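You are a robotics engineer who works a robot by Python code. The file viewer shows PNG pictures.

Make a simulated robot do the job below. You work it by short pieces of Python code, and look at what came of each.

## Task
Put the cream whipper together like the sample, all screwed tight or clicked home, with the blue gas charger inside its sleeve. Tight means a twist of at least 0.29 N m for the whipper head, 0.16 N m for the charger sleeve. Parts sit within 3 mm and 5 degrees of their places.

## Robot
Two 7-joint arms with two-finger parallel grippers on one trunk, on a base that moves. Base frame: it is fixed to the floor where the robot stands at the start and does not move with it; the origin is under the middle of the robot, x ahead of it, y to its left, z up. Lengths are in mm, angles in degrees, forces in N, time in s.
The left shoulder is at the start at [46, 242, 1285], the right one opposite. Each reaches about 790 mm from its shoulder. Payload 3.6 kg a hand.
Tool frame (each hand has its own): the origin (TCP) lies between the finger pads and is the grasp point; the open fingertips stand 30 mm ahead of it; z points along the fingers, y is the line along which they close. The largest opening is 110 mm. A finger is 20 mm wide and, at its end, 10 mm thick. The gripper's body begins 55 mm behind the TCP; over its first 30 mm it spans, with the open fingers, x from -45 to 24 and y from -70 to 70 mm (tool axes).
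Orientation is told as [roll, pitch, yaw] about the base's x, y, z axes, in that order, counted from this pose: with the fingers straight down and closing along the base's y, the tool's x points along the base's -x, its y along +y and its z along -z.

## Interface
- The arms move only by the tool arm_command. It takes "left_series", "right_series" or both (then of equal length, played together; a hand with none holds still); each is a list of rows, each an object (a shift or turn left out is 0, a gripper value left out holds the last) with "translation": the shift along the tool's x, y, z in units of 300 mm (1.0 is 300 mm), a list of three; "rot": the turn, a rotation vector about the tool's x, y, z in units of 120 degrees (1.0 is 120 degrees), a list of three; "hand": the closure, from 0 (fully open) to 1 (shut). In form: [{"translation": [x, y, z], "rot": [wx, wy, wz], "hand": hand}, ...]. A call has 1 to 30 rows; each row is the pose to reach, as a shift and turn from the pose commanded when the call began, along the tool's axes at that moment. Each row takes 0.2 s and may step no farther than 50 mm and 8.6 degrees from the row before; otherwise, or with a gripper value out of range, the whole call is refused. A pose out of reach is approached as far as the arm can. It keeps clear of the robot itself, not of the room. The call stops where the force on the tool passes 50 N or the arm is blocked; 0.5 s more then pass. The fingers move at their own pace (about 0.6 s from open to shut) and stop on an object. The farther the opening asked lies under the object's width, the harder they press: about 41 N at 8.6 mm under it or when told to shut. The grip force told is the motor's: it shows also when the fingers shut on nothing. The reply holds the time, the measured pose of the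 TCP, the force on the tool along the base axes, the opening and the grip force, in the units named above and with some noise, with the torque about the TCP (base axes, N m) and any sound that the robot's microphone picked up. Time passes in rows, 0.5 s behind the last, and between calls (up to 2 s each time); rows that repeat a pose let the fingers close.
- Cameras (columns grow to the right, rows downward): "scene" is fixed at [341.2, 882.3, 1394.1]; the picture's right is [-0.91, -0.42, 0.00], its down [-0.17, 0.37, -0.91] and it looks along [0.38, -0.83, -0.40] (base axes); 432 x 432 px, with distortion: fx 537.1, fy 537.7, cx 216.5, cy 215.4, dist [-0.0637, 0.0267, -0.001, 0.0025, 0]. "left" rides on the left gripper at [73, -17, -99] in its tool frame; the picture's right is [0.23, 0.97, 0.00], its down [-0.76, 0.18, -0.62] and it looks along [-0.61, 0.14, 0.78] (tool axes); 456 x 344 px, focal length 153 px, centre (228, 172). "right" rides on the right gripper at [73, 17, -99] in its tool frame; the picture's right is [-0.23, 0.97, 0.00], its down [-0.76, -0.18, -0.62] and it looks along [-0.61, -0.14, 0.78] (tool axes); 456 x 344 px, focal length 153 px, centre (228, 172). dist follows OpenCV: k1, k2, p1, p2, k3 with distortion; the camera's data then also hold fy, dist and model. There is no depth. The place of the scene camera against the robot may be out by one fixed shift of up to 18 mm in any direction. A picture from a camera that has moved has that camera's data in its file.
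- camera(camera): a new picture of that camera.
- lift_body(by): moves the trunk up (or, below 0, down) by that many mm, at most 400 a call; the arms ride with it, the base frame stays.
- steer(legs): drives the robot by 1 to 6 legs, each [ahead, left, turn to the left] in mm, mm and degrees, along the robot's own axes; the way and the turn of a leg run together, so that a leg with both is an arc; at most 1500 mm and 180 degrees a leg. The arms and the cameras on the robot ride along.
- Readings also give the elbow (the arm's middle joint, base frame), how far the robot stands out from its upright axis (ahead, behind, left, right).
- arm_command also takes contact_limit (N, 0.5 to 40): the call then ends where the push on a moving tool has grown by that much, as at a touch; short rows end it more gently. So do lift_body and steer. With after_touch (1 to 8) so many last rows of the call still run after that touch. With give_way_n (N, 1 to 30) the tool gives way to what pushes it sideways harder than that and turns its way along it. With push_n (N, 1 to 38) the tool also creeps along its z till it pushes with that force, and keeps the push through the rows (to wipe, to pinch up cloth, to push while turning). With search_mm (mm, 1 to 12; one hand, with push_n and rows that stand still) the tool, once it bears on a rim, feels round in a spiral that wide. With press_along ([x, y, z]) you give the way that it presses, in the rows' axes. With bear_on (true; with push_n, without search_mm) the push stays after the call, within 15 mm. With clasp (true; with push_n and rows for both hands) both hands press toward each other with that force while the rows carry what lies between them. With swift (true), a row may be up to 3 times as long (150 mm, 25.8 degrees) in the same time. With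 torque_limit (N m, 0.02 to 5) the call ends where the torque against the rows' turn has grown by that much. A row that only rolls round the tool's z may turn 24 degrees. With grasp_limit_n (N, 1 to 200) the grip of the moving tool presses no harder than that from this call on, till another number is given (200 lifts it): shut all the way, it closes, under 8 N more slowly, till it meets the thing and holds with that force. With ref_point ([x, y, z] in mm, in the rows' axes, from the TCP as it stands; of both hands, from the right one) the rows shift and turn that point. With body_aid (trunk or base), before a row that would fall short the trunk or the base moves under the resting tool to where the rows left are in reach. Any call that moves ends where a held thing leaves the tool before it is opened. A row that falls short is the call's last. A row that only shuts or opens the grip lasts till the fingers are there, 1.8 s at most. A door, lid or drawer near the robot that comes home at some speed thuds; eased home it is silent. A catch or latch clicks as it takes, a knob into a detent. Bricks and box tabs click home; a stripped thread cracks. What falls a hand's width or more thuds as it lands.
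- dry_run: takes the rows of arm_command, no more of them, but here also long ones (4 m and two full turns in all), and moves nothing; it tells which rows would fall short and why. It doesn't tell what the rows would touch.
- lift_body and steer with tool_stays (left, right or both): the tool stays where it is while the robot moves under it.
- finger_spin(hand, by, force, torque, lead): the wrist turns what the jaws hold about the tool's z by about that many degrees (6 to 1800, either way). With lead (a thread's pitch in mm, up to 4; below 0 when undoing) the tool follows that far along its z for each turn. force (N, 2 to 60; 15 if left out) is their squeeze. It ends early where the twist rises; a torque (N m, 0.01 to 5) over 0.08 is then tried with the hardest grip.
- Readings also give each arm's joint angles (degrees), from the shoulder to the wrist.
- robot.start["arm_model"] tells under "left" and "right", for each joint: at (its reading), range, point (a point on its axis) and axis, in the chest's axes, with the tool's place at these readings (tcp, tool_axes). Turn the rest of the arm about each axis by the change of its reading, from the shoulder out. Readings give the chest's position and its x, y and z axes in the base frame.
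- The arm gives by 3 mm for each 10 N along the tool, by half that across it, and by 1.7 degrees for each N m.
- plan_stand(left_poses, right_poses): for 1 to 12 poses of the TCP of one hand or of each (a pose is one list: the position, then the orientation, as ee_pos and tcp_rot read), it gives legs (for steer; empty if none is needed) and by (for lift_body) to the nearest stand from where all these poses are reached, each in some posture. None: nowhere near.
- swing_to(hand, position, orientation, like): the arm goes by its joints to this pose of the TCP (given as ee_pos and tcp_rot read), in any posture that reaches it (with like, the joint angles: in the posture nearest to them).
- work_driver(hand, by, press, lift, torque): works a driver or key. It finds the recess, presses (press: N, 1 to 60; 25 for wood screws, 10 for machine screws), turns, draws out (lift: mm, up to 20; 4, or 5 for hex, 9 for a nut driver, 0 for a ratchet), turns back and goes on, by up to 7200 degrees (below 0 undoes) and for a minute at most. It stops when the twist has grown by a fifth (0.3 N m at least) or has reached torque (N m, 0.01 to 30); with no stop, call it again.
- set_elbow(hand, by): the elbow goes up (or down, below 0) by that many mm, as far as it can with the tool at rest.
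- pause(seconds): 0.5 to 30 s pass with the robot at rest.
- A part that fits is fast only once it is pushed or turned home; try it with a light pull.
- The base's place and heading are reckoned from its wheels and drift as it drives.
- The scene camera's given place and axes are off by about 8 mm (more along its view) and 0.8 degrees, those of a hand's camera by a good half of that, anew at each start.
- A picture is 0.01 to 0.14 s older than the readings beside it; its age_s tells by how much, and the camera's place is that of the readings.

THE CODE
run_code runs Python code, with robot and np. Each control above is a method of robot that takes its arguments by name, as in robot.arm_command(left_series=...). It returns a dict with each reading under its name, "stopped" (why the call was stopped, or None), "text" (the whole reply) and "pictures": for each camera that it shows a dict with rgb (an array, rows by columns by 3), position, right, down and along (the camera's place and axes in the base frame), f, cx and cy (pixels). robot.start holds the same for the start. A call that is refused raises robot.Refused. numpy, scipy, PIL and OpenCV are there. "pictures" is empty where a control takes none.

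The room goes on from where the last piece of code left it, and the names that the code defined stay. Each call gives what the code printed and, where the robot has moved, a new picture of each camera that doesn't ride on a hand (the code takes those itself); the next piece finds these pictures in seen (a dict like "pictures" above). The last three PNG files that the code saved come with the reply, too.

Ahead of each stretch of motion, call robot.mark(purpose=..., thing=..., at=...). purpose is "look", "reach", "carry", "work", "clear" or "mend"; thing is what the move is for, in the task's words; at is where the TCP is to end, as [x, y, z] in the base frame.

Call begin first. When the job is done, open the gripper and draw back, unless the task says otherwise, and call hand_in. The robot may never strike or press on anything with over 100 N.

Request:
begin()

```text
The code runs in /workdir/runs/start0.
t: 0.0
left_ee_pos: [350.1, 335.5, 1245.0]
left_tcp_rot: [0.0, 0.0, 0.2]
left_contact_force: [-0.4, -0.2, -0.9]
left_ft_torque: [0.02, -0.01, 0.02]
left_finger_gap: 109.8
left_finger_force: 0.0
left_joint angles: [114.4, 72.0, -82.9, 120.0, 163.9, -140.6, 106.3]
left_elbow: [159.4, 528.3, 1332.6]
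right_ee_pos: [412.1, 12.9, 1301.8]
right_tcp_rot: [-0.1, 0.2, 0.0]
right_contact_force: [-0.2, 0.2, -0.8]
right_ft_torque: [0.01, -0.01, -0.02]
right_finger_gap: 110.0
right_finger_force: 0.0
right_joint angles: [129.9, 7.6, -98.1, 82.1, -91.6, 112.9, -144.3]
right_elbow: [304.0, -253.1, 1463.8]
trunk travel left (down, up): [-400.0, 363.0]
robot x, y, heading: [1.0, -1.6, 0.0]
stands out: [469.0, 270.0, 597.0, 317.0]
chest position: [25.3, 0.6, 1285.7]
chest axes: [[0.9973, 0.0, -0.0735], [0.0, 1.0, -0.0002], [0.0735, 0.0002, 0.9973]]
at 0 s; pictures: scene
```

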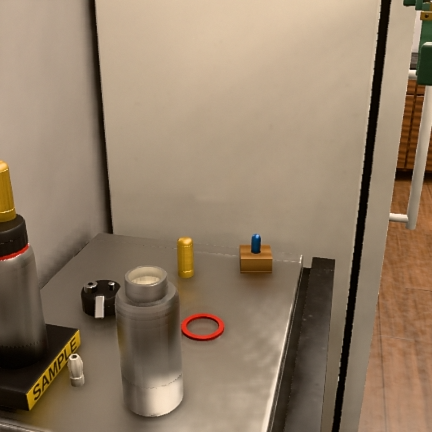

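```python
from PIL import Image
import cv2, json
print(robot.start.keys())
print(robot.start['arm_model'])
def save(p,name,s=2):
    im=Image.fromarray(p['rgb']); im=im.resize((im.width*s,im.height*s),Image.LANCZOS); im.save(name)
P={}
for c in ['scene','left','right']:
    r=robot.camera(camera=c); p=r['pictures'][c]; P[c]=p
    print(c,{k:v for k,v in p.items() if k!='rgb'})
    save(p,c+'.png',3 if c=='scene' else 2)
```

```text
dict_keys(['stopped', 'text', 't', 'left_ee_pos', 'left_tcp_rot', 'left_contact_force', 'left_ft_torque', 'left_finger_gap', 'left_finger_force', 'left_joint angles', 'left_elbow', 'right_ee_pos', 'right_tcp_rot', 'right_contact_force', 'right_ft_torque', 'right_finger_gap', 'right_finger_force', 'right_joint angles', 'right_elbow', 'trunk travel left (down, up)', 'robot x, y, heading', 'stands out', 'chest position', 'chest axes', 'pictures', 'arm_model'])
{'left': {'at': [114.42, 71.95, -82.86, 120.03, 163.86, -140.62, 106.3], 'range': [[-66.0, 170.0], [-23.0, 147.0], [-147.0, 147.0], [2.0, 144.0], [-164.0, 164.0], [-164.0, 164.0], [-172.0, 172.0]], 'point': [[19.4, 173.4, 0.3], [19.4, 241.5, 0.3], [45.8, 330.5, 12.3], [131.0, 529.2, 55.0], [201.3, 480.3, 99.8], [310.5, 334.9, 172.6], [314.6, 334.9, 117.8]], 'axis': [[0.0, -1.0, -0.0002], [-0.4138, -0.0002, 0.9104], [-0.282, -0.9508, -0.1284], [0.5182, -0.0384, -0.8544], [-0.5578, 0.7421, -0.3717], [-0.8661, 0.242, 0.4374], [-0.0739, 0.0, 0.9973]], 'slides': [False, False, False, False, False, False, False], 'tcp': [324.6, 334.9, -16.8], 'tool_axes': [[-0.9973, -0.0012, -0.0739], [-0.0012, 1.0, -0.0001], [0.0739, 0.0, -0.9973]]}, 'right': {'at': [129.9, 7.61, -98.08, 82.14, -91.64, 112.9, -144.32], 'range': [[-66.0, 170.0], [-23.0, 147.0], [-147.0, 147.0], [2.0, 144.0], [-164.0, 164.0], [-164.0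, 164.0], [-172.0, 172.0]], 'point': [[19.4, -173.9, 0.2], [19.4, -241.9, 0.2], [90.6, -254.4, 59.7], [262.2, -254.7, 198.0], [310.4, -174.5, 222.3], [367.7, 12.3, 234.8], [371.8, 12.4, 179.9]], 'axis': [[0.0, -1.0, -0.0002], [0.6417, 0.0001, -0.7669], [0.7602, -0.1326, 0.6361], [-0.6211, 0.1392, 0.7713], [0.293, 0.954, 0.0638], [-0.4673, 0.7036, -0.5353], [0.073, 0.0006, -0.9973]], 'slides': [False, False, False, False, False, False, False], 'tcp': [381.6, 12.4, 45.3], 'tool_axes': [[-0.9973, -0.0002, -0.073], [-0.0003, 1.0, 0.0006], [0.073, 0.0006, -0.9973]]}}
scene {'position': array([ 341.2,  882.3, 1394.1]), 'right': array([-0.9077, -0.4197,  0.    ]), 'down': array([-0.1697,  0.367 , -0.9146]), 'along': array([ 0.3839, -0.8301, -0.4044]), 'f': 537.1, 'cx': 216.5, 'cy': 215.4, 'fy': 537.7, 'dist': array([-0.0637,  0.0267, -0.001 ,  0.0025,  0.    ]), 'model': 'radial', 'age_s': 0.053}
left {'position': array([ 276. ,  318.6, 1344.3]), 'right': array([-0.2283,  0.9736, -0.001 ]), 'down': array([0.7615, 0.1792, 0.6228]), 'along': array([ 0.6066,  0.1414, -0.7824]), 'f': 153.0, 'cx': 228.0, 'cy': 172.0, 'age_s': 0.019}
right {'position': array([ 337.8,   31.2, 1400.9]), 'right': array([2.282e-01, 9.736e-01, 3.000e-04]), 'down': array([ 0.7622, -0.1789,  0.6221]), 'along': array([ 0.6057, -0.1417, -0.7829]), 'f': 153.0, 'cx': 228.0, 'cy': 172.0, 'age_s': 0.031}
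at 0 s; pictures: scene.png, left.png, right.png
```

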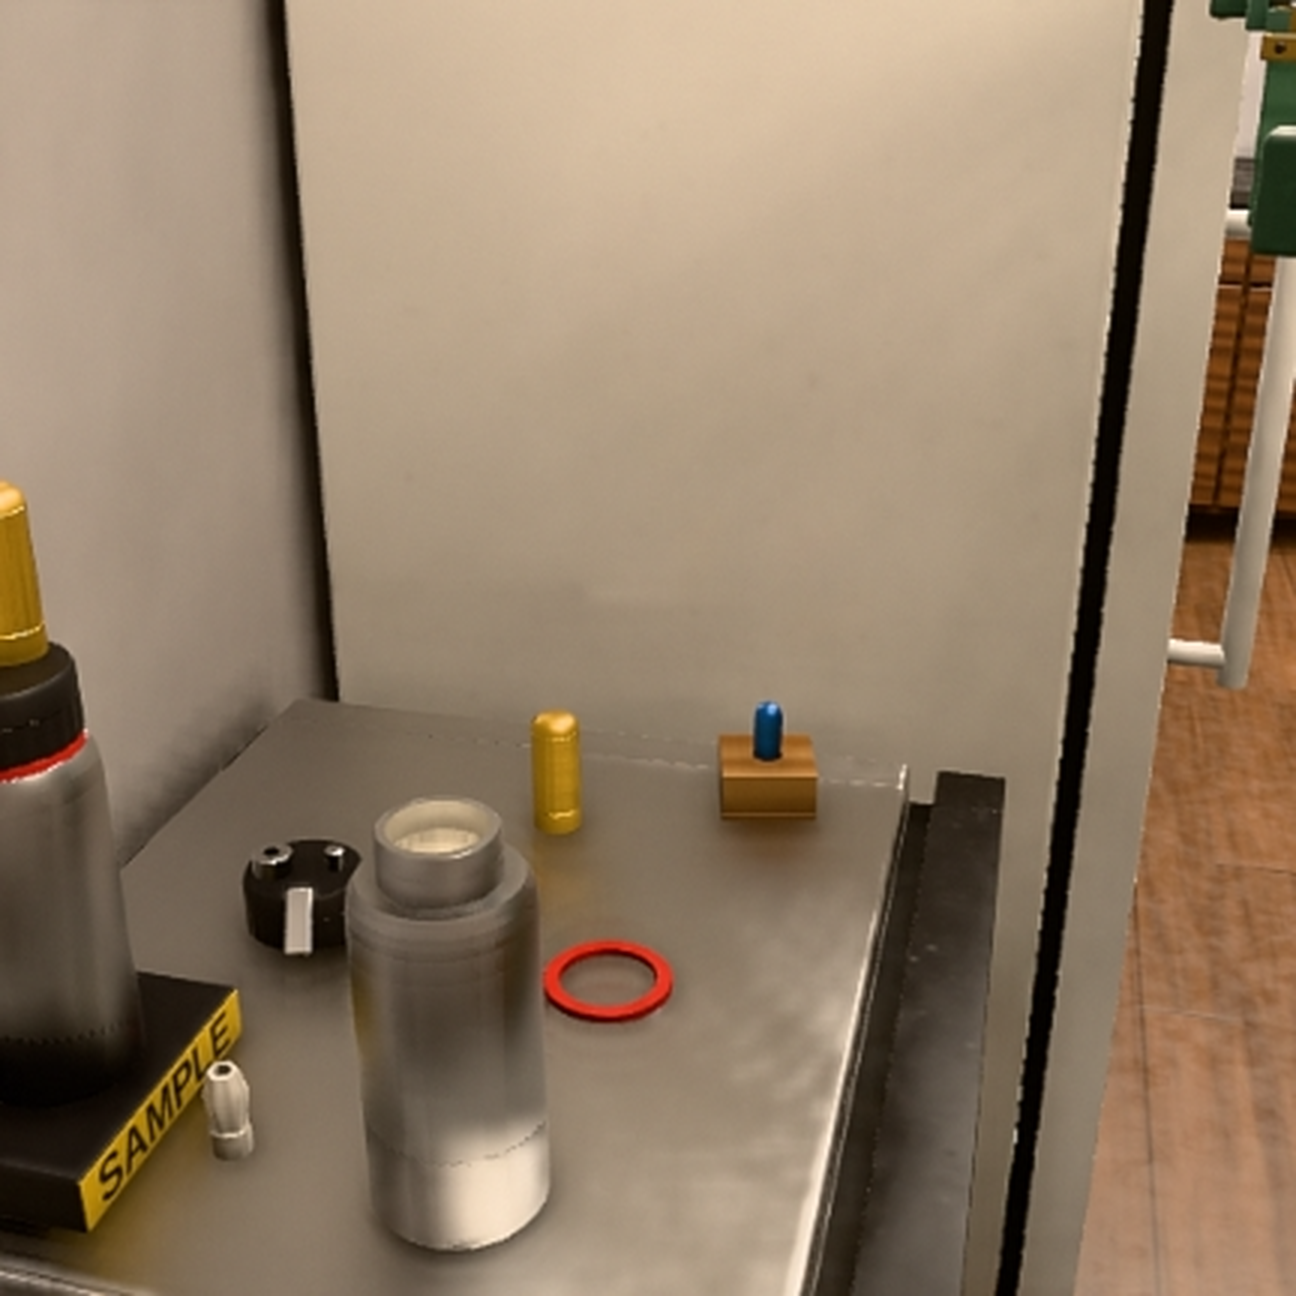

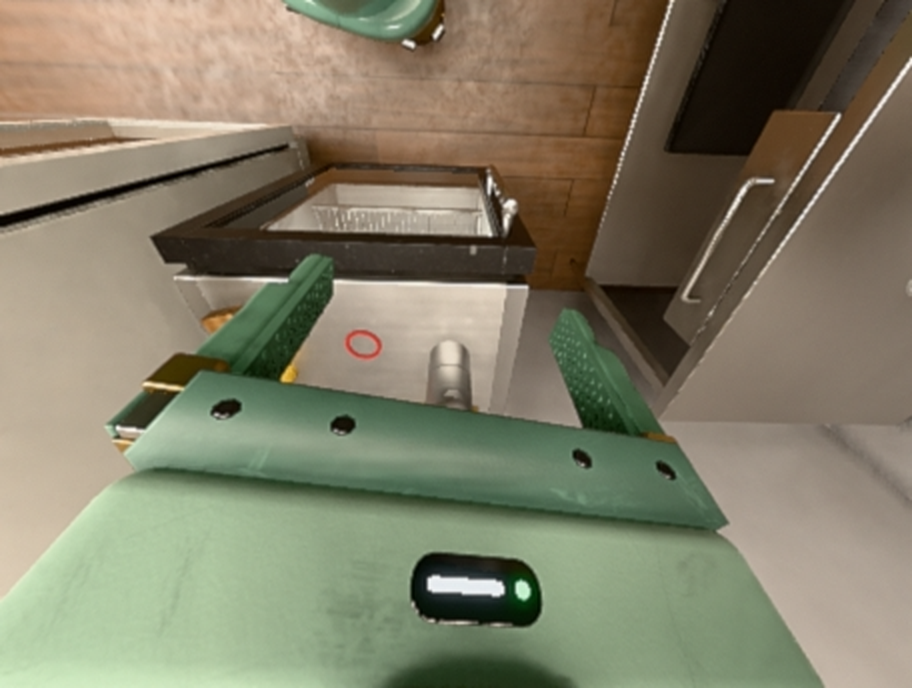

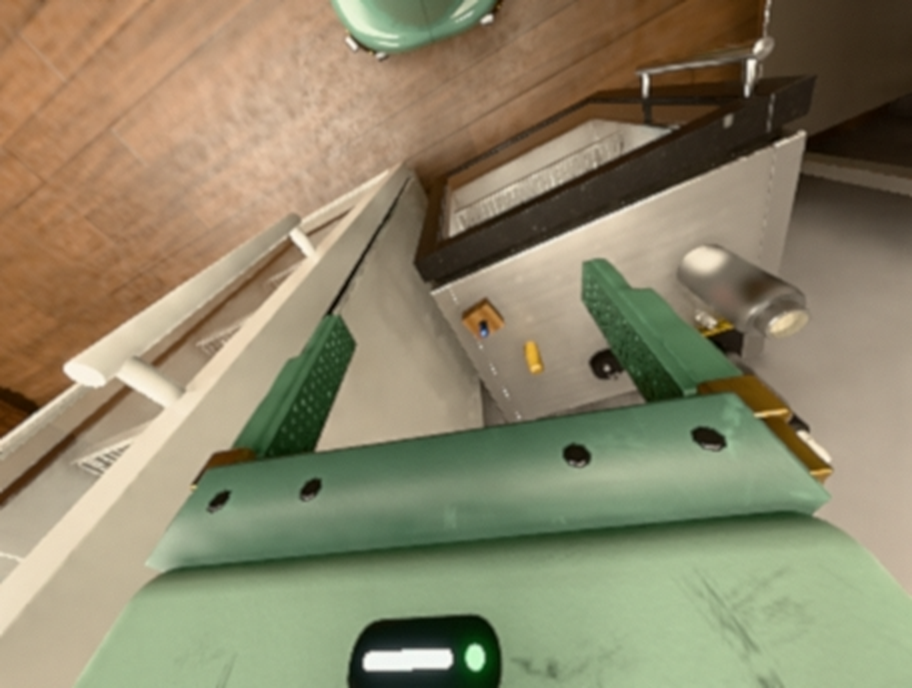

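```python
def ray(p,u,v):
    x=(u-p['cx'])/p['f']; y=(v-p['cy'])/p.get('fy',p['f'])
    if p.get('dist') is not None:
        K=np.array([[p['f'],0,p['cx']],[0,p.get('fy',p['f']),p['cy']],[0,0,1.]])
        x,y=cv2.undistortPoints(np.array([[[u,v]]],float),K,np.array(p['dist']))[0,0]
    d=x*np.array(p['right'])+y*np.array(p['down'])+np.array(p['along'])
    return np.array(p['position'],float),d/np.linalg.norm(d)
def proj(p,X):
    X=np.atleast_2d(np.array(X,float))-p['position']
    c=np.stack([X@p['right'],X@p['down'],X@p['along']],1)
    K=np.array([[p['f'],0,p['cx']],[0,p.get('fy',p['f']),p['cy']],[0,0,1.]])
    d=np.array(p['dist']) if p.get('dist') is not None else np.zeros(5)
    return cv2.projectPoints(c,np.zeros(3),np.zeros(3),K,d)[0][:,0,:]
def tri(rs):
    A=np.zeros((3,3));b=np.zeros(3)
    for o,d in rs:
        M=np.eye(3)-np.outer(d,d);A+=M;b+=M@o
    X=np.linalg.solve(A,b)
    return X.round(1),[round(float(np.linalg.norm(np.cross(X-o,d))),1) for o,d in rs]
def onz(p,u,v,z):
    o,d=ray(p,u,v); return (o+d*(z-o[2])/d[2]).round(1)
def crop(p,box,name,s=8):
    im=Image.fromarray(p['rgb']).crop(box); im=im.resize((im.width*s,im.height*s),Image.BICUBIC); im.save(name)
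S,L,R=P['scene'],P['left'],P['right']
def rs(u,v): return ray(S,(u+.5)/3-.5,(v+.5)/3-.5)
def rl(u,v): return ray(L,(u+.5)/2-.5,(v+.5)/2-.5)
def rr(u,v): return ray(R,(u+.5)/2-.5,(v+.5)/2-.5)
print('ring',tri([rs(608,979),rl(363,344)]))
print('bottle top',tri([rs(438,825),rr(787,320)]))
print('charger top',tri([rs(768,704),rr(485,333)]))
print('sleeve top',tri([rs(555,716),rr(537,370)]))
print('corner near right',tri([rs(906,766),rr(432,292),rl(175,277)]))
print('corner near left',tri([rr(806,131),rl(528,285)]))
print('door corner',tri([rs(1005,779),rr(416,264),rl(151,237)]))
crop(R,(215,110,425,240),'a.png',6)
crop(S,(0,150,150,432),'b.png',5)
crop(S,(70,220,290,350),'c.png',6)
```

```text
ring (array([673.8, 226.4, 874.8]), [5.3, 5.3])
bottle top (array([ 657.2,  404.3, 1064.9]), [0.0, 0.0])
charger top (array([667.8,   6.5, 946.5]), [5.7, 5.7])
sleeve top (array([776.1,  91.6, 953.9]), [5.4, 5.4])
corner near right (array([600. , -79.7, 878.3]), [9.5, 5.4, 4.5])
corner near left (array([475.9, 483.4, 898.5]), [0.0, 0.0])
door corner (array([536.4, -92.7, 877.5]), [11.8, 8.2, 4.9])
at 0 s; pictures: a.png, b.png, c.png
```

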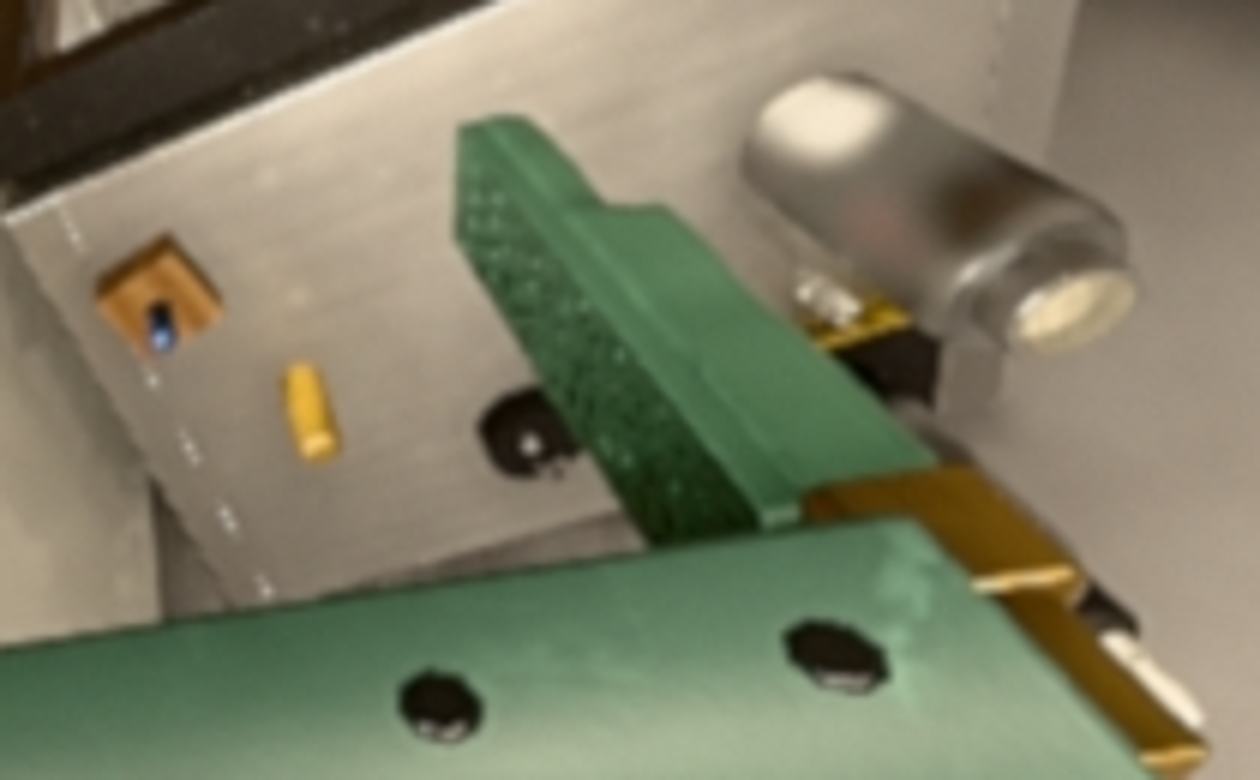

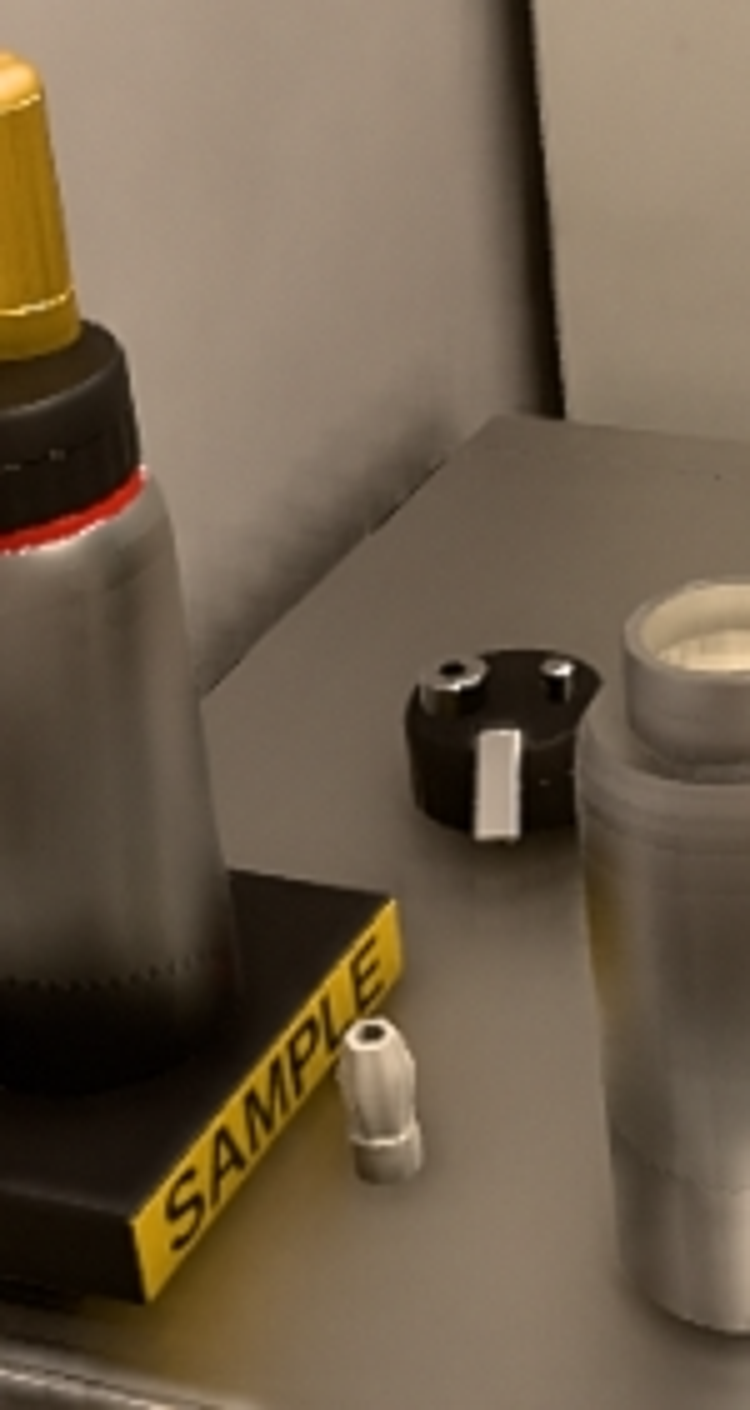

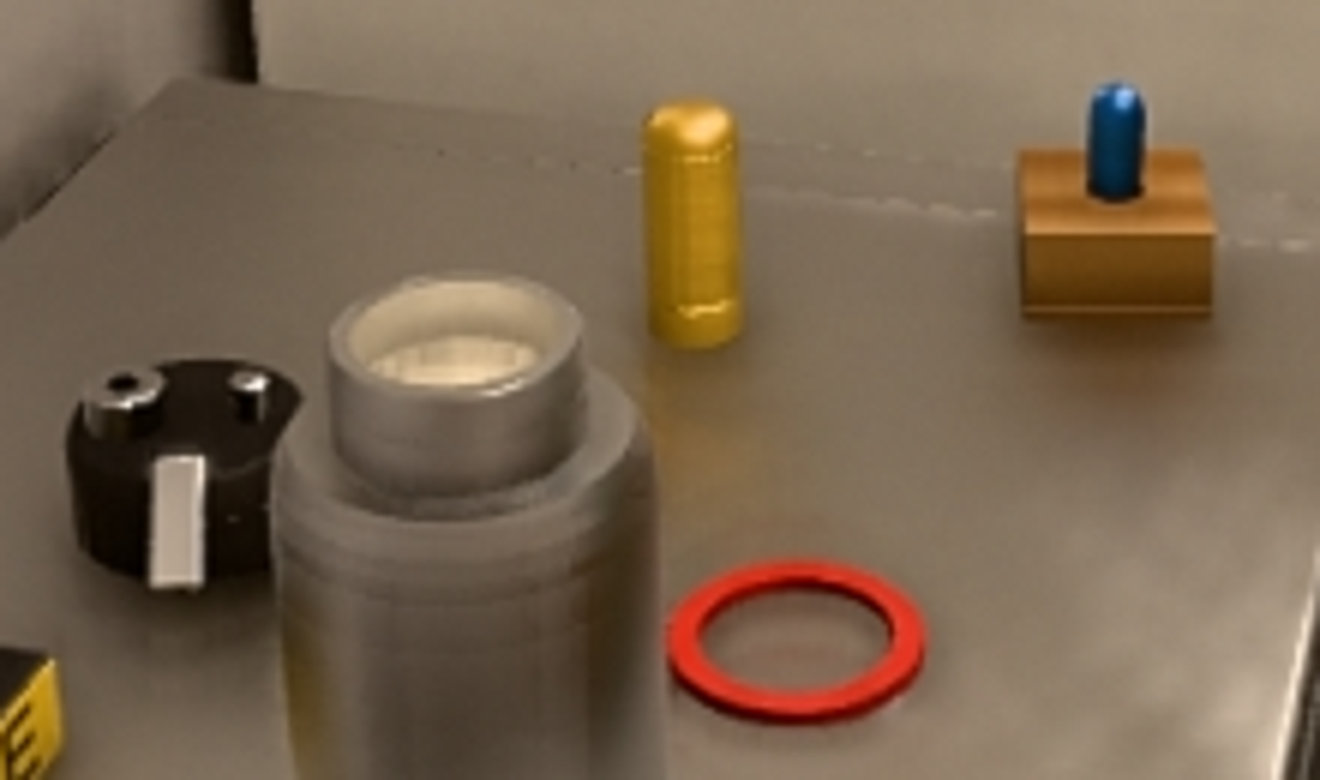

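```python
def hit(r,z):
    o,d=r; return (o+d*(z-o[2])/d[2]).round(0)
for n,uv in dict(floor_leftcab_corner=(585,280),leftcab_front=(628,150),leftcab2=(668,0),fridge_floor=(310,168),basefront=(400,42),basecorner=(440,38)).items():
    print(n,hit(rl(*uv),0),hit(rl(*uv),100),hit(rl(*uv),200))
for n,uv in dict(fridge_floor=(405,163),basefront=(400,52),b2=(350,45),b3=(490,20)).items():
    print(n,hit(rr(*uv),0),hit(rr(*uv),100),hit(rr(*uv),200))
print('handle top',tri([rl(510,206),rr(765,45)]))
print('door left corner',tri([rl(535,247),rr(817,76)]))
print('door right corner',tri([rl(151,237),rr(416,264)]))
print('top right corner',tri([rr(432,292),rl(175,277)]))
print('fridge handle bottom',tri([rs(1234,683),rr(296,219)]))
for z in (875,885,895):
  print(z)
  for n,uv in dict(ring=(608,982),head=(305,925),nozzle=(233,1147),sleeve=(558,824),bottle=(460,1195),far_right=(298,700),sample_c1=(88,1232),sample_c2=(241,1035)).items():
    print('  ',n,hit(rs(*uv),z))
```

```text
floor_leftcab_corner [ 791. 1072.    0.] [ 753. 1016.  100.] [714. 960. 200.]
leftcab_front [270. 972.   0.] [270. 924. 100.] [271. 875. 200.]
leftcab2 [-94. 873.   0.] [-66. 832. 100.] [-39. 791. 200.]
fridge_floor [ 602. -186.    0.] [ 578. -148.  100.] [ 553. -111.  200.]
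basefront [176. 111.   0.] [183. 127. 100.] [191. 142. 200.]
basecorner [138. 232.   0.] [149. 238. 100.] [159. 245. 200.]
fridge_floor [ 478. -211.    0.] [ 468. -194.  100.] [ 458. -177.  200.]
basefront [ 170. -122.    0.] [ 182. -111.  100.] [ 194. -100.  200.]
b2 [ 117. -276.    0.] [ 132. -254.  100.] [ 148. -232.  200.]
b3 [165. 181.   0.] [178. 171. 100.] [190. 160. 200.]
handle top (array([373.9, 421.4, 867. ]), [1.7, 1.7])
door left corner (array([415.2, 470.6, 898.4]), [0.4, 0.4])
door right corner (array([538.8, -90.8, 886.2]), [2.8, 2.8])
top right corner (array([601.7, -78.7, 884.5]), [1.0, 1.0])
fridge handle bottom (array([ 409.4, -243.8,  905.3]), [11.1, 11.1])
875
   ring [666. 234. 875.]
   head [849. 259. 875.]
   nozzle [768. 428. 875.]
   sleeve [771.  95. 875.]
   bottle [655. 409. 875.]
   far_right [1032.   15.  875.]
   sample_c1 [792. 501. 875.]
   sample_c2 [818. 358. 875.]
885
   ring [660. 247. 885.]
   head [839. 271. 885.]
   nozzle [760. 437. 885.]
   sleeve [762. 110. 885.]
   bottle [649. 419. 885.]
   far_right [1018.   32.  885.]
   sample_c1 [783. 508. 885.]
   sample_c2 [809. 368. 885.]
895
   ring [654. 259. 895.]
   head [829. 283. 895.]
   nozzle [752. 446. 895.]
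   sleeve [754. 125. 895.]
   bottle [643. 428. 895.]
   far_right [1005.   49.  895.]
   sample_c1 [775. 516. 895.]
   sample_c2 [800. 378. 895.]
at 0 s; pictures: none, as the robot has not moved
```

```python
from scipy.spatial.transform import Rotation as Rot, Slerp
from scipy.optimize import least_squares
R0=np.diag([-1.,1,-1])
def RM(rpy): return Rot.from_euler('xyz',rpy,degrees=True).as_matrix()@R0
def RPY(M): return Rot.from_matrix(M@R0).as_euler('xyz',degrees=True)
def side(az,tilt=0,up=True):
    a=np.radians(az);t=np.radians(tilt)
    z=np.array([np.cos(a)*np.cos(t),np.sin(a)*np.cos(t),-np.sin(t)])
    x=np.array([np.cos(a)*np.sin(t),np.sin(a)*np.sin(t),np.cos(t)])*(1 if up else -1)
    return np.stack([x,np.cross(z,x),z],1)
AM=robot.start['arm_model']
def fk(h,q,allp=False):
    m=AM[h]; Rr=np.eye(3); t=np.zeros(3); pts=[]
    for i in range(7):
        a=np.array(m['axis'][i]);a=a/np.linalg.norm(a);p=np.array(m['point'][i])
        pts.append(Rr@p+t)
        Ri=Rot.from_rotvec(a*np.radians(q[i]-m['at'][i])).as_matrix()
        t=Rr@(p-Ri@p)+t; Rr=Rr@Ri
    T=np.array(m['tool_axes']).T
    if allp: return Rr@np.array(m['tcp'])+t,Rr@T,np.array(pts)
    return Rr@np.array(m['tcp'])+t,Rr@T
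C=np.array(robot.start['chest axes']).T; c0=np.array(robot.start['chest position'])
for h in ('left','right'):
    p,M,pts=fk(h,robot.start[h+'_joint angles'],True); print(C@p+c0,RPY(C@M),C@pts[3]+c0)
rp=[[670,232,915,0,0,12],[845,260,915,0,0,30],[775,95,940,0,0,12],[668,6,950,0,0,12],[655,405,1080,0,0,40],[655,405,1250,0,0,40],[765,428,930,0,0,50]]
for az in (-20,-45,-70):
  for up in (True,False):
    lp=[[655,405,960]+list(RPY(side(az,5,up)))]
    r=robot.plan_stand(left_poses=lp,right_poses=rp); print(az,up,r['text'])
r=robot.plan_stand(right_poses=rp[:-1]); print(r['text'])
```

```text
[ 347.6395589   335.69810219 1244.74657802] [-0.07088648  0.07095692  0.14400194] [ 159.77849276  529.91851404 1330.67199301]
[ 409.25645684   13.03549537 1302.828944  ] [ 0.03595954  0.06380583 -0.04089368] [ 301.35260635 -254.00715162 1463.93762808]
-20 True legs: [[150.0, 375.0, 0.0], [0.0, 0.0, 30.0]]
by: -200.0
-20 False legs: [[150.0, 375.0, 0.0], [0.0, 0.0, 30.0]]
by: -200.0
-45 True legs: [[150.0, 450.0, 0.0], [0.0, 0.0, 30.0]]
by: -200.0
-45 False legs: [[150.0, 375.0, 0.0], [0.0, 0.0, 30.0]]
by: -200.0
-70 True legs: [[150.0, 450.0, 0.0], [0.0, 0.0, 30.0]]
by: -200.0
-70 False legs: [[150.0, 450.0, 0.0], [0.0, 0.0, 30.0]]
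by: -200.0
legs: [[150.0, 150.0, 0.0], [0.0, 0.0, 60.0]]
by: -100.0
at 0 s; pictures: scene
```

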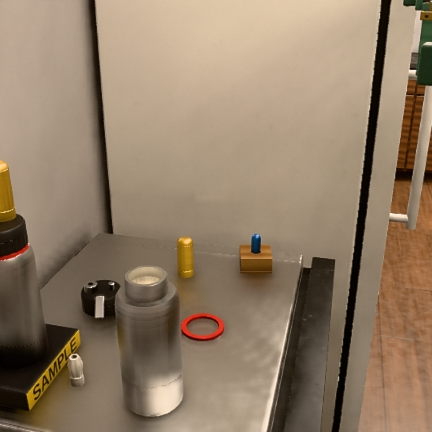

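```python
def uv(X): d=np.array(X[:2])-[477,190]; return np.round([d@[.976,.216],d@[-.216,.976]])
for z in (800,850,900,950):
    print(z,[ (uv(hit(rl(*q),z))) for q in [(665,415),(912,45),(912,422),(838,113),(700,325)]])
for z in (0,100,200,300): print(z,[uv(hit(rl(*q),z)) for q in [(585,280),(668,0),(540,290)]],hit(rr(440,42),z))
crop(L,(270,0,456,260),'a.png',4)
def ik(h,p,M,q0,w=0.02):
    rg=np.array(AM[h]['range'])
    def f(q):
        a,B=fk(h,q); return np.r_[a-p,Rot.from_matrix(B@M.T).as_rotvec()*300,w*(q-q0)]
    s=least_squares(f,np.clip(q0,rg[:,0]+1.1,rg[:,1]-1.1),bounds=(rg[:,0]+1,rg[:,1]-1)); return s.x,np.linalg.norm(s.fun[:6])
def tochest(st,dz,p,M):
    Rb=Rot.from_euler('z',st[2],degrees=True).as_matrix()
    Cc=Rb@C; cc=Rb@c0+[st[0],st[1],dz]
    return Cc.T@(np.array(p)-cc),Cc.T@M
for st in [(180,320,20),(170,350,28)]:
  for dz in (0,-100):
    print(st,dz,uv(st))
    for ps in rp:
        p,M=tochest(st,dz,ps[:3],RM(ps[3:])); q,e=ik('right',p,M,np.array(robot.start['right_joint angles'])); print('  ',ps,q.round(),round(e,1))
    for az in (-20,-45,-70):
      for up in (True,False):
        p,M=tochest(st,dz,[655,405,960],side(az,5,up)); q,e=ik('left',p,M,np.array(robot.start['left_joint angles'])); print('  L',az,up,q.round(),round(e,1))
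```

```text
800 [array([507., 757.]), array([-232.,  748.]), array([ 529., 1471.]), array([-161.,  709.]), array([204., 699.])]
850 [array([445., 702.]), array([-226.,  696.]), array([ 465., 1351.]), array([-162.,  659.]), array([170., 650.])]
900 [array([383., 648.]), array([-220.,  643.]), array([ 400., 1231.]), array([-163.,  609.]), array([135., 602.])]
950 [array([321., 594.]), array([-214.,  589.]), array([ 336., 1112.]), array([-164.,  560.]), array([101., 553.])]
0 [array([497., 793.]), array([-410.,  790.]), array([554., 587.])] [177.  14.   0.]
100 [array([448., 747.]), array([-391.,  744.]), array([500., 556.])] [189.  15. 100.]
200 [array([398., 700.]), array([-374.,  698.]), array([446., 525.])] [200.  16. 200.]
300 [array([348., 654.]), array([-355.,  652.]), array([393., 494.])] [212.  18. 300.]
(180, 320, 20) 0 [-262.  191.]
   [670, 232, 915, 0, 0, 12] [  90.   46. -119.  101. -120.   70. -132.] 0.0
   [845, 260, 915, 0, 0, 30] [  94.   26. -131.   61.  -90.   60. -171.] 44.7
   [775, 95, 940, 0, 0, 12] [  94.   56. -120.   81. -105.   71. -169.] 0.0
   [668, 6, 950, 0, 0, 12] [ 103.   82. -127.  107. -118.   73. -166.] 0.0
   [655, 405, 1080, 0, 0, 40] [ 107.   21. -111.   92. -104.   88. -159.] 0.0
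   [655, 405, 1250, 0, 0, 40] [ 128.   19. -110.   86.  -90.  102. -171.] 8.2
   [765, 428, 930, 0, 0, 50] [  96.    7. -131.   64.  -90.   61. -171.] 45.4
  L -20 True [ 26.  12. -62.  90. 125.  23.  69.] 0.0
  L -20 False [  86.   -4. -146.   90.   -6.  -86.  171.] 0.0
  L -45 True [ 37.  18. -66.  82. 143. -11.  79.] 0.0
  L -45 False [ 50.  21. -86.  82.  49.  13.  -5.] 0.0
  L -70 True [ 50.  14. -73.  61. 163. -51.  85.] 0.0
  L -70 False [ 36.   4. -39.  61. 128. -69. -74.] 0.0
(180, 320, 20) -100 [-262.  191.]
   [670, 232, 915, 0, 0, 12] [ 104.   50. -118.  110. -114.   82. -137.] 0.0
   [845, 260, 915, 0, 0, 30] [ 107.   29. -132.   71.  -90.   68. -171.] 46.8
   [775, 95, 940, 0, 0, 12] [ 121.   54. -142.   88.  -92.   74. -171.] 0.3
   [668, 6, 950, 0, 0, 12] [ 139.   86. -146.  114. -121.   94. -171.] 15.7
   [655, 405, 1080, 0, 0, 40] [ 118.   21. -107.   90.  -98.   99. -167.] 0.0
   [655, 405, 1250, 0, 0, 40] [ 136.   19. -106.   84.  -90.  110. -171.] 45.8
   [765, 428, 930, 0, 0, 50] [ 107.   11. -127.   73.  -90.   69. -171.] 49.6
  L -20 True [ 49.  20. -80. 106. 138.  49.  65.] 0.0
  L -20 False [  94.    7. -131.  106.   -5.  -79.  152.] 0.0
  L -45 True [ 59.  26. -84.  99. 147.   8.  87.] 0.0
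  L -45 False [ 47.  23. -68.  99.  51. -11.   2.] 0.0
  L -70 True [ 61.  22. -78.  80. 160. -38.  96.] 0.0
  L -70 False [ 38.   8. -38.  80. 119. -66. -53.] 0.0
(170, 350, 28) 0 [-265.  222.]
   [670, 232, 915, 0, 0, 12] [  93.   62. -123.  109. -122.   68. -132.] 0.0
   [845, 260, 915, 0, 0, 30] [  97.   40. -135.   69.  -90.   57. -171.] 36.2
   [775, 95, 940, 0, 0, 12] [ 102.   71. -131.   85. -102.   67. -171.] 0.0
   [668, 6, 950, 0, 0, 12] [  47.   98.  -77.  107. -112.   66. -171.] 0.2
   [655, 405, 1080, 0, 0, 40] [ 110.   38. -114.  104. -106.   88. -155.] 0.0
   [655, 405, 1250, 0, 0, 40] [ 129.   36. -110.   97.  -97.  108. -171.] 0.0
   [765, 428, 930, 0, 0, 50] [  99.   22. -134.   73.  -90.   59. -171.] 27.7
  L -20 True [ 29.  -0. -66.  78. 124.  18.  70.] 0.0
  L -20 False [  84.  -17. -146.   78.   -8.  -76.  170.] 0.0
  L -45 True [ 42.   4. -71.  69. 144. -16.  79.] 0.0
  L -45 False [ 29.  -4. -48.  69. 106. -32. -75.] 0.1
  L -70 True [ 53.  -5. -74.  41. 163. -61.  86.] 0.0
  L -70 False [ 45.  -9. -50.  41. 137. -69. -83.] 0.1
(170, 350, 28) -100 [-265.  222.]
   [670, 232, 915, 0, 0, 12] [ 108.   68. -122.  117. -118.   84. -140.] 0.0
   [845, 260, 915, 0, 0, 30] [ 113.   44. -139.   79.  -90.   66. -171.] 40.8
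   [775, 95, 940, 0, 0, 12] [ 131.   74. -146.   94. -106.   81. -171.] 13.2
   [668, 6, 950, 0, 0, 12] [  11.  119.  -42.  115.  -90.   57. -171.] 10.4
   [655, 405, 1080, 0, 0, 40] [ 121.   38. -111.  102. -100.  100. -164.] 0.0
   [655, 405, 1250, 0, 0, 40] [ 142.   33. -112.   93.  -90.  112. -171.] 38.0
   [765, 428, 930, 0, 0, 50] [ 111.   26. -132.   82.  -90.   67. -171.] 34.4
  L -20 True [ 52.   6. -84.  95. 140.  44.  66.] 0.0
  L -20 False [  92.   -6. -128.   95.   -6.  -70.  150.] 0.0
  L -45 True [ 61.  11. -87.  87. 148.   4.  88.] 0.0
  L -45 False [ 55.  10. -79.  87.  56.  -6.  -1.] 0.0
  L -70 True [ 63.   5. -79.  65. 160. -45.  97.] 0.0
  L -70 False [ 45.  -4. -46.  65. 123. -65. -59.] 0.0
at 0 s; pictures: a.png
```

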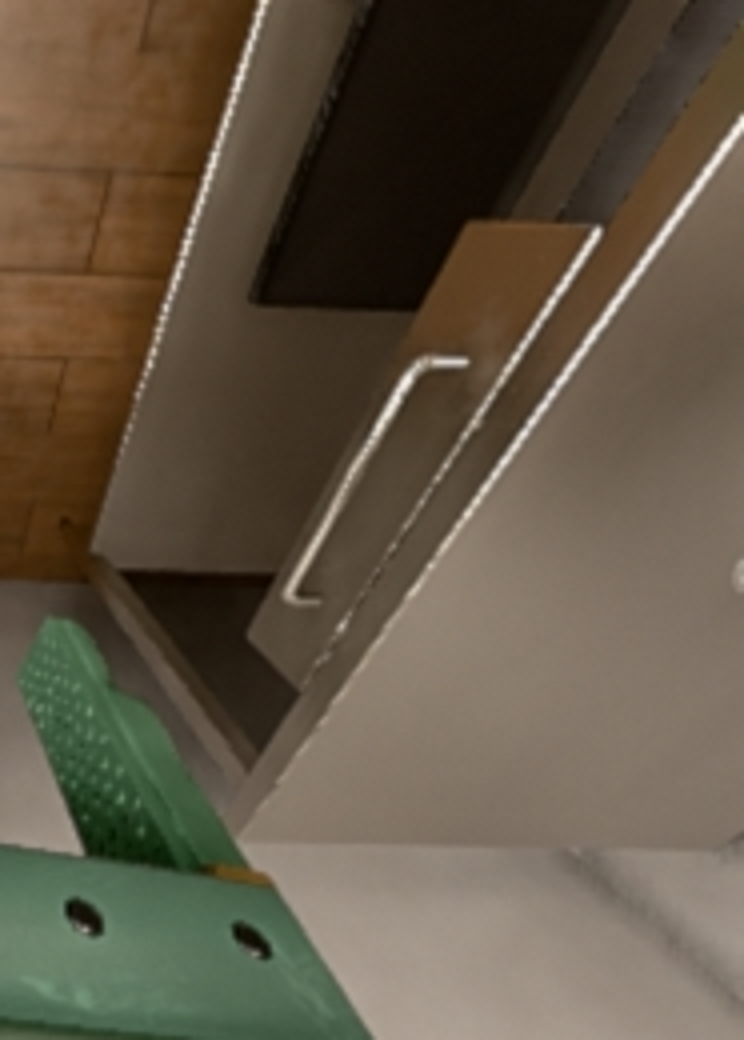

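```python
LOG=[]   # (cam, picture, readings)
def snap(c,tag=''):
    r=robot.camera(camera=c); p=r['pictures'][c]; p['r']={k:v for k,v in r.items() if k not in('pictures','text')}; p['cam']=c;p['tag']=tag
    LOG.append(p); return p
def snapn(c,tag='',n=4):
    ps=[snap(c,tag) for i in range(n)]
    del LOG[-n:]
    p=dict(ps[-1]); p['rgb']=np.mean([q['rgb'].astype(float) for q in ps],0).round().astype(np.uint8)
    for k in('position','right','down','along'): p[k]=np.mean([q[k] for q in ps],0)
    p['all']=[q['r'] for q in ps]
    LOG.append(p); return p
S0=snapn('scene','start',6);L0=snapn('left','start');R0p=snapn('right','start')
print(L0['r'].keys())
M=side(-57,0,True); tgt=[359,87,1015]
p,Mc=tochest((0,0,0),0,tgt,M); q,e=ik('left',p,Mc,np.array([30,30,-66,100,140,0,79.])); print(q.round(),e,RPY(M))
q0=np.array(robot.start['left_joint angles'])
for s in np.linspace(0,1,7):
    a,B,pts=fk('left',q0+(q-q0)*s,True); print((C@a+c0).round(),(C@B[:,2]).round(2),(C@pts[3]+c0).round(),(C@pts[5]+c0).round())
qL_ready=q
```

```text
dict_keys(['stopped', 'taken'])
solution.py:74: UserWarning: Gimbal lock detected. Setting third angle to zero since it is not possible to uniquely determine all angles.
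[  2.  46. -40. 122. 143.  -9.  73.] 0.009658450966001627 [-123.   90.    0.]
[ 348.  336. 1245.] [-0. -0. -1.] [ 160.  530. 1331.] [ 348.  336. 1435.]
[ 333.  255. 1190.] [-0.24 -0.3  -0.92] [ 189.  520. 1295.] [ 378.  312. 1365.]
[ 317.  177. 1154.] [-0.38 -0.59 -0.71] [ 205.  509. 1246.] [ 389.  290. 1289.]
[ 311.  113. 1135.] [-0.37 -0.84 -0.4 ] [ 201.  496. 1188.] [ 382.  272. 1211.]
[ 323.   73. 1116.] [-0.18 -0.98 -0.11] [ 173.  483. 1131.] [ 356.  259. 1137.]
[ 346.   63. 1081.] [ 0.17 -0.98  0.05] [ 124.  468. 1083.] [ 314.  250. 1071.]
[ 359.   87. 1015.] [ 0.54 -0.84 -0.  ] [  57.  453. 1053.] [ 256.  246. 1015.]
at 0 s; pictures: none, as the robot has not moved
```

```python
import warnings; warnings.filterwarnings('ignore')
last=dict(robot.start)
def upd(r,pr=True):
    global last
    last={k:v for k,v in r.items() if k!='pictures'}
    if pr: print(r['text'])
    return r
robot.mark(purpose='reach',thing='whipper bottle',at=[467,537,1015])
r=upd(robot.swing_to(hand='left',position=[359,87,1015],orientation=[-123,90,0],like=[float(x) for x in qL_ready]))
L1=snapn('left','ready');save(L1,'left.png')
```

```text
t: 3.7
left_ee_pos: [359.2, 86.7, 1014.7]
left_tcp_rot: [-160.6, 89.8, -37.5]
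left_contact_force: [-0.4, -0.6, 0.6]
left_ft_torque: [0.02, -0.02, 0.01]
left_finger_gap: 109.8
left_finger_force: 0.1
left_joint angles: [0.7, 45.6, -38.8, 122.3, 142.7, -9.8, 73.1]
left_elbow: [55.3, 451.5, 1049.1]
right_ee_pos: [411.9, 12.7, 1301.4]
right_tcp_rot: [-0.1, 0.2, 0.0]
right_contact_force: [0.0, 0.4, -0.2]
right_ft_torque: [-0.02, 0.0, 0.0]
right_finger_gap: 110.0
right_finger_force: 0.1
right_joint angles: [129.7, 7.7, -97.7, 82.2, -92.1, 113.3, -144.3]
right_elbow: [305.4, -256.3, 1461.7]
trunk travel left (down, up): [-400.0, 363.0]
robot x, y, heading: [1.0, -1.6, 0.0]
stands out: [469.0, 270.0, 528.0, 317.0]
chest position: [25.2, 0.5, 1285.3]
chest axes: [[0.9973, 0.0, -0.0737], [0.0, 1.0, -0.0001], [0.0737, 0.0001, 0.9973]]
at 4 s; pictures: scene, left.png
```

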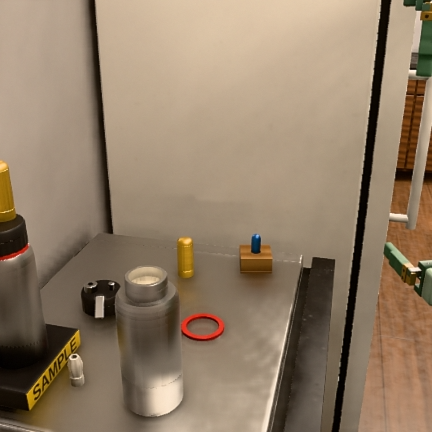

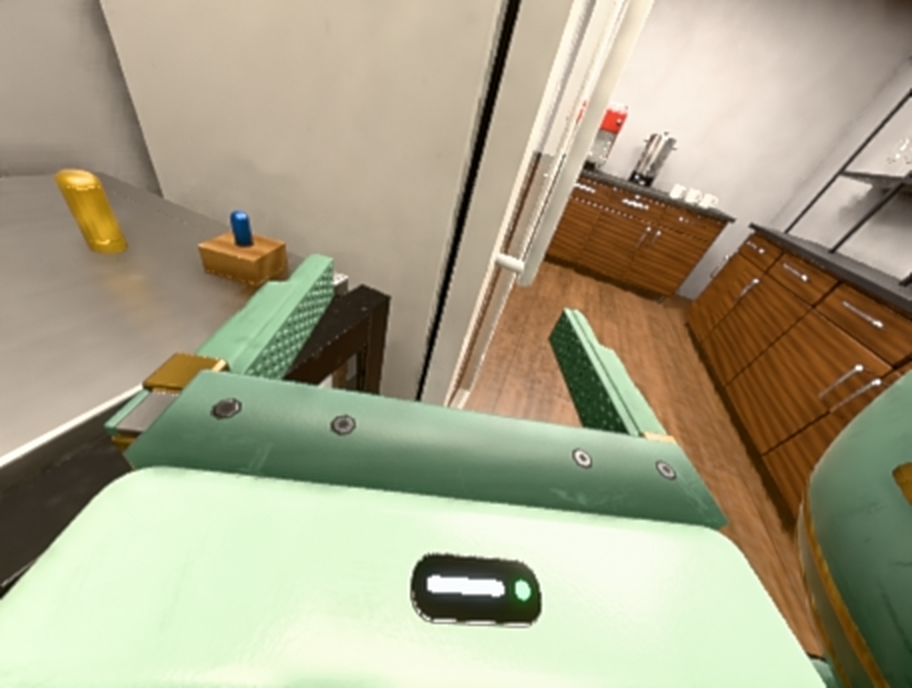

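```python
o,d=ray(L1,400,250);print(d,o+d*(0-o[1])/d[1],o+d*(-80-o[1])/d[1])
S1=snapn('scene','ready'); S1['st']=dict(last)
robot.mark(purpose='reach',thing='whipper bottle',at=[467,537,1015])
r=upd(robot.steer(legs=[[25,120,0],[179,172,22]]))
def snapall(tag,n=4):
    out=[]
    for c in('scene','left','right'):
        p=snapn(c,tag,n);p['st']=dict(last);out.append(p)
    return out
S2,L2,R2=snapall('stand');save(L2,'left.png');save(R2,'right.png')
```

```text
[-0.5376418  -0.70340817 -0.46492821] [181.94840953   0.         969.12458203] [120.80134644 -80.         916.2473787 ]
t: 7.3
left_ee_pos: [468.1, 541.0, 1014.6]
left_tcp_rot: [-144.7, 89.8, 0.3]
left_contact_force: [-0.2, 0.5, -1.0]
left_ft_torque: [-0.01, 0.0, -0.02]
left_finger_gap: 109.8
left_finger_force: 0.1
left_joint angles: [0.8, 45.6, -38.8, 122.2, 142.7, -9.8, 73.2]
left_elbow: [51.7, 767.2, 1052.8]
right_ee_pos: [544.3, 489.7, 1303.1]
right_tcp_rot: [0.0, 0.1, 21.9]
right_contact_force: [0.1, -0.4, -0.2]
right_ft_torque: [0.04, -0.04, -0.04]
right_finger_gap: 110.0
right_finger_force: 0.0
right_joint angles: [129.7, 7.6, -97.7, 82.0, -92.1, 113.4, -144.4]
right_elbow: [546.4, 204.6, 1463.2]
trunk travel left (down, up): [-399.0, 364.0]
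robot x, y, heading: [169.1, 326.1, 21.8]
stands out: [469.0, 324.0, 528.0, 318.0]
chest position: [193.0, 334.6, 1285.6]
chest axes: [[0.9251, 0.3727, -0.0734], [-0.3736, 0.9276, 0.0006], [0.0684, 0.0268, 0.9973]]
at 7 s; pictures: scene, left.png, right.png
```

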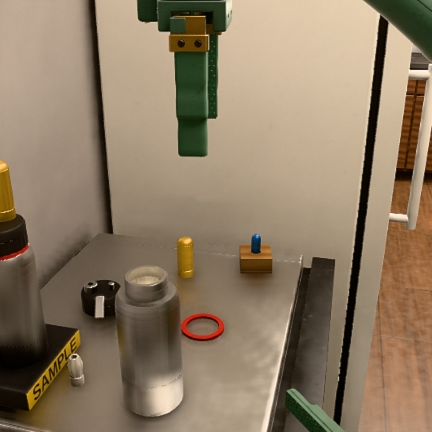

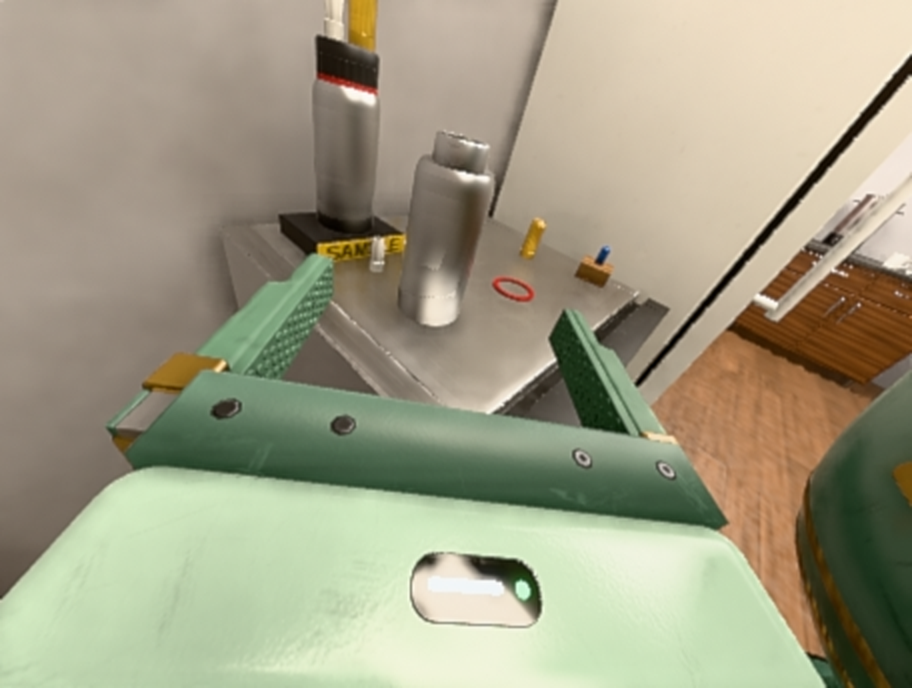

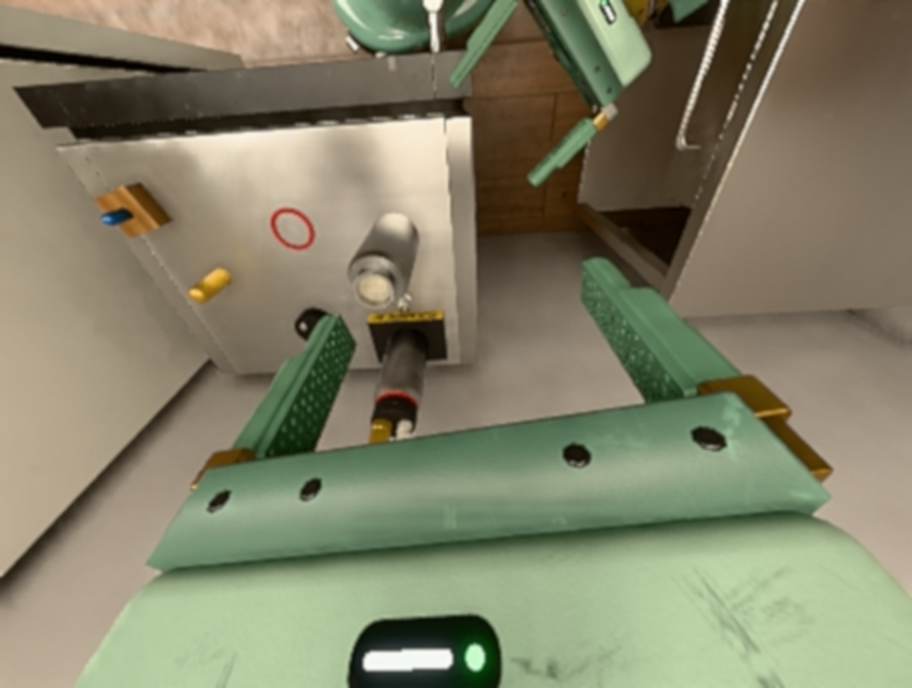

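```python
from PIL import ImageDraw
def zoom(p,box,s=8,marks=(),curves=(),gain=1.0,gamma=1.0):
    a=np.clip(255*(p['rgb']/255.*gain)**gamma,0,255).astype(np.uint8)
    im=Image.fromarray(a).crop(box); im=im.resize((im.width*s,im.height*s),Image.BICUBIC); d=ImageDraw.Draw(im)
    st=10 if s>=5 else 20
    for u in range((box[0]//st+1)*st,box[2],st): x=(u-box[0])*s; d.line([x,0,x,7],fill=(0,255,255)); d.text((x+2,6),str(u),fill=(0,255,255))
    for v in range((box[1]//st+1)*st,box[3],st): y=(v-box[1])*s; d.line([0,y,7,y],fill=(0,255,255)); d.text((9,y-5),str(v),fill=(0,255,255))
    for (u,v) in marks:
        x=(u-box[0])*s;y=(v-box[1])*s; d.line([x-5,y,x+5,y],fill=(255,0,255));d.line([x,y-5,x,y+5],fill=(255,0,255))
    for c in curves:
        for (u,v) in c:
            x=(u-box[0])*s;y=(v-box[1])*s; d.ellipse([x-1,y-1,x+1,y+1],fill=(0,255,0))
    return im
def mont(ims,name):
    W=sum(i.width for i in ims)+6*(len(ims)-1);H=max(i.height for i in ims);m=Image.new('RGB',(W,H));x=0
    for i in ims: m.paste(i,(x,0));x+=i.width+6
    m.save(name)
zoom(R2,(20,50,250,230),6).save('a.png')
zoom(L2,(130,0,340,180),6).save('b.png')
zoom(S2,(120,0,260,170),6).save('c.png')
```

```text
at 7 s; pictures: a.png, b.png, c.png
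```

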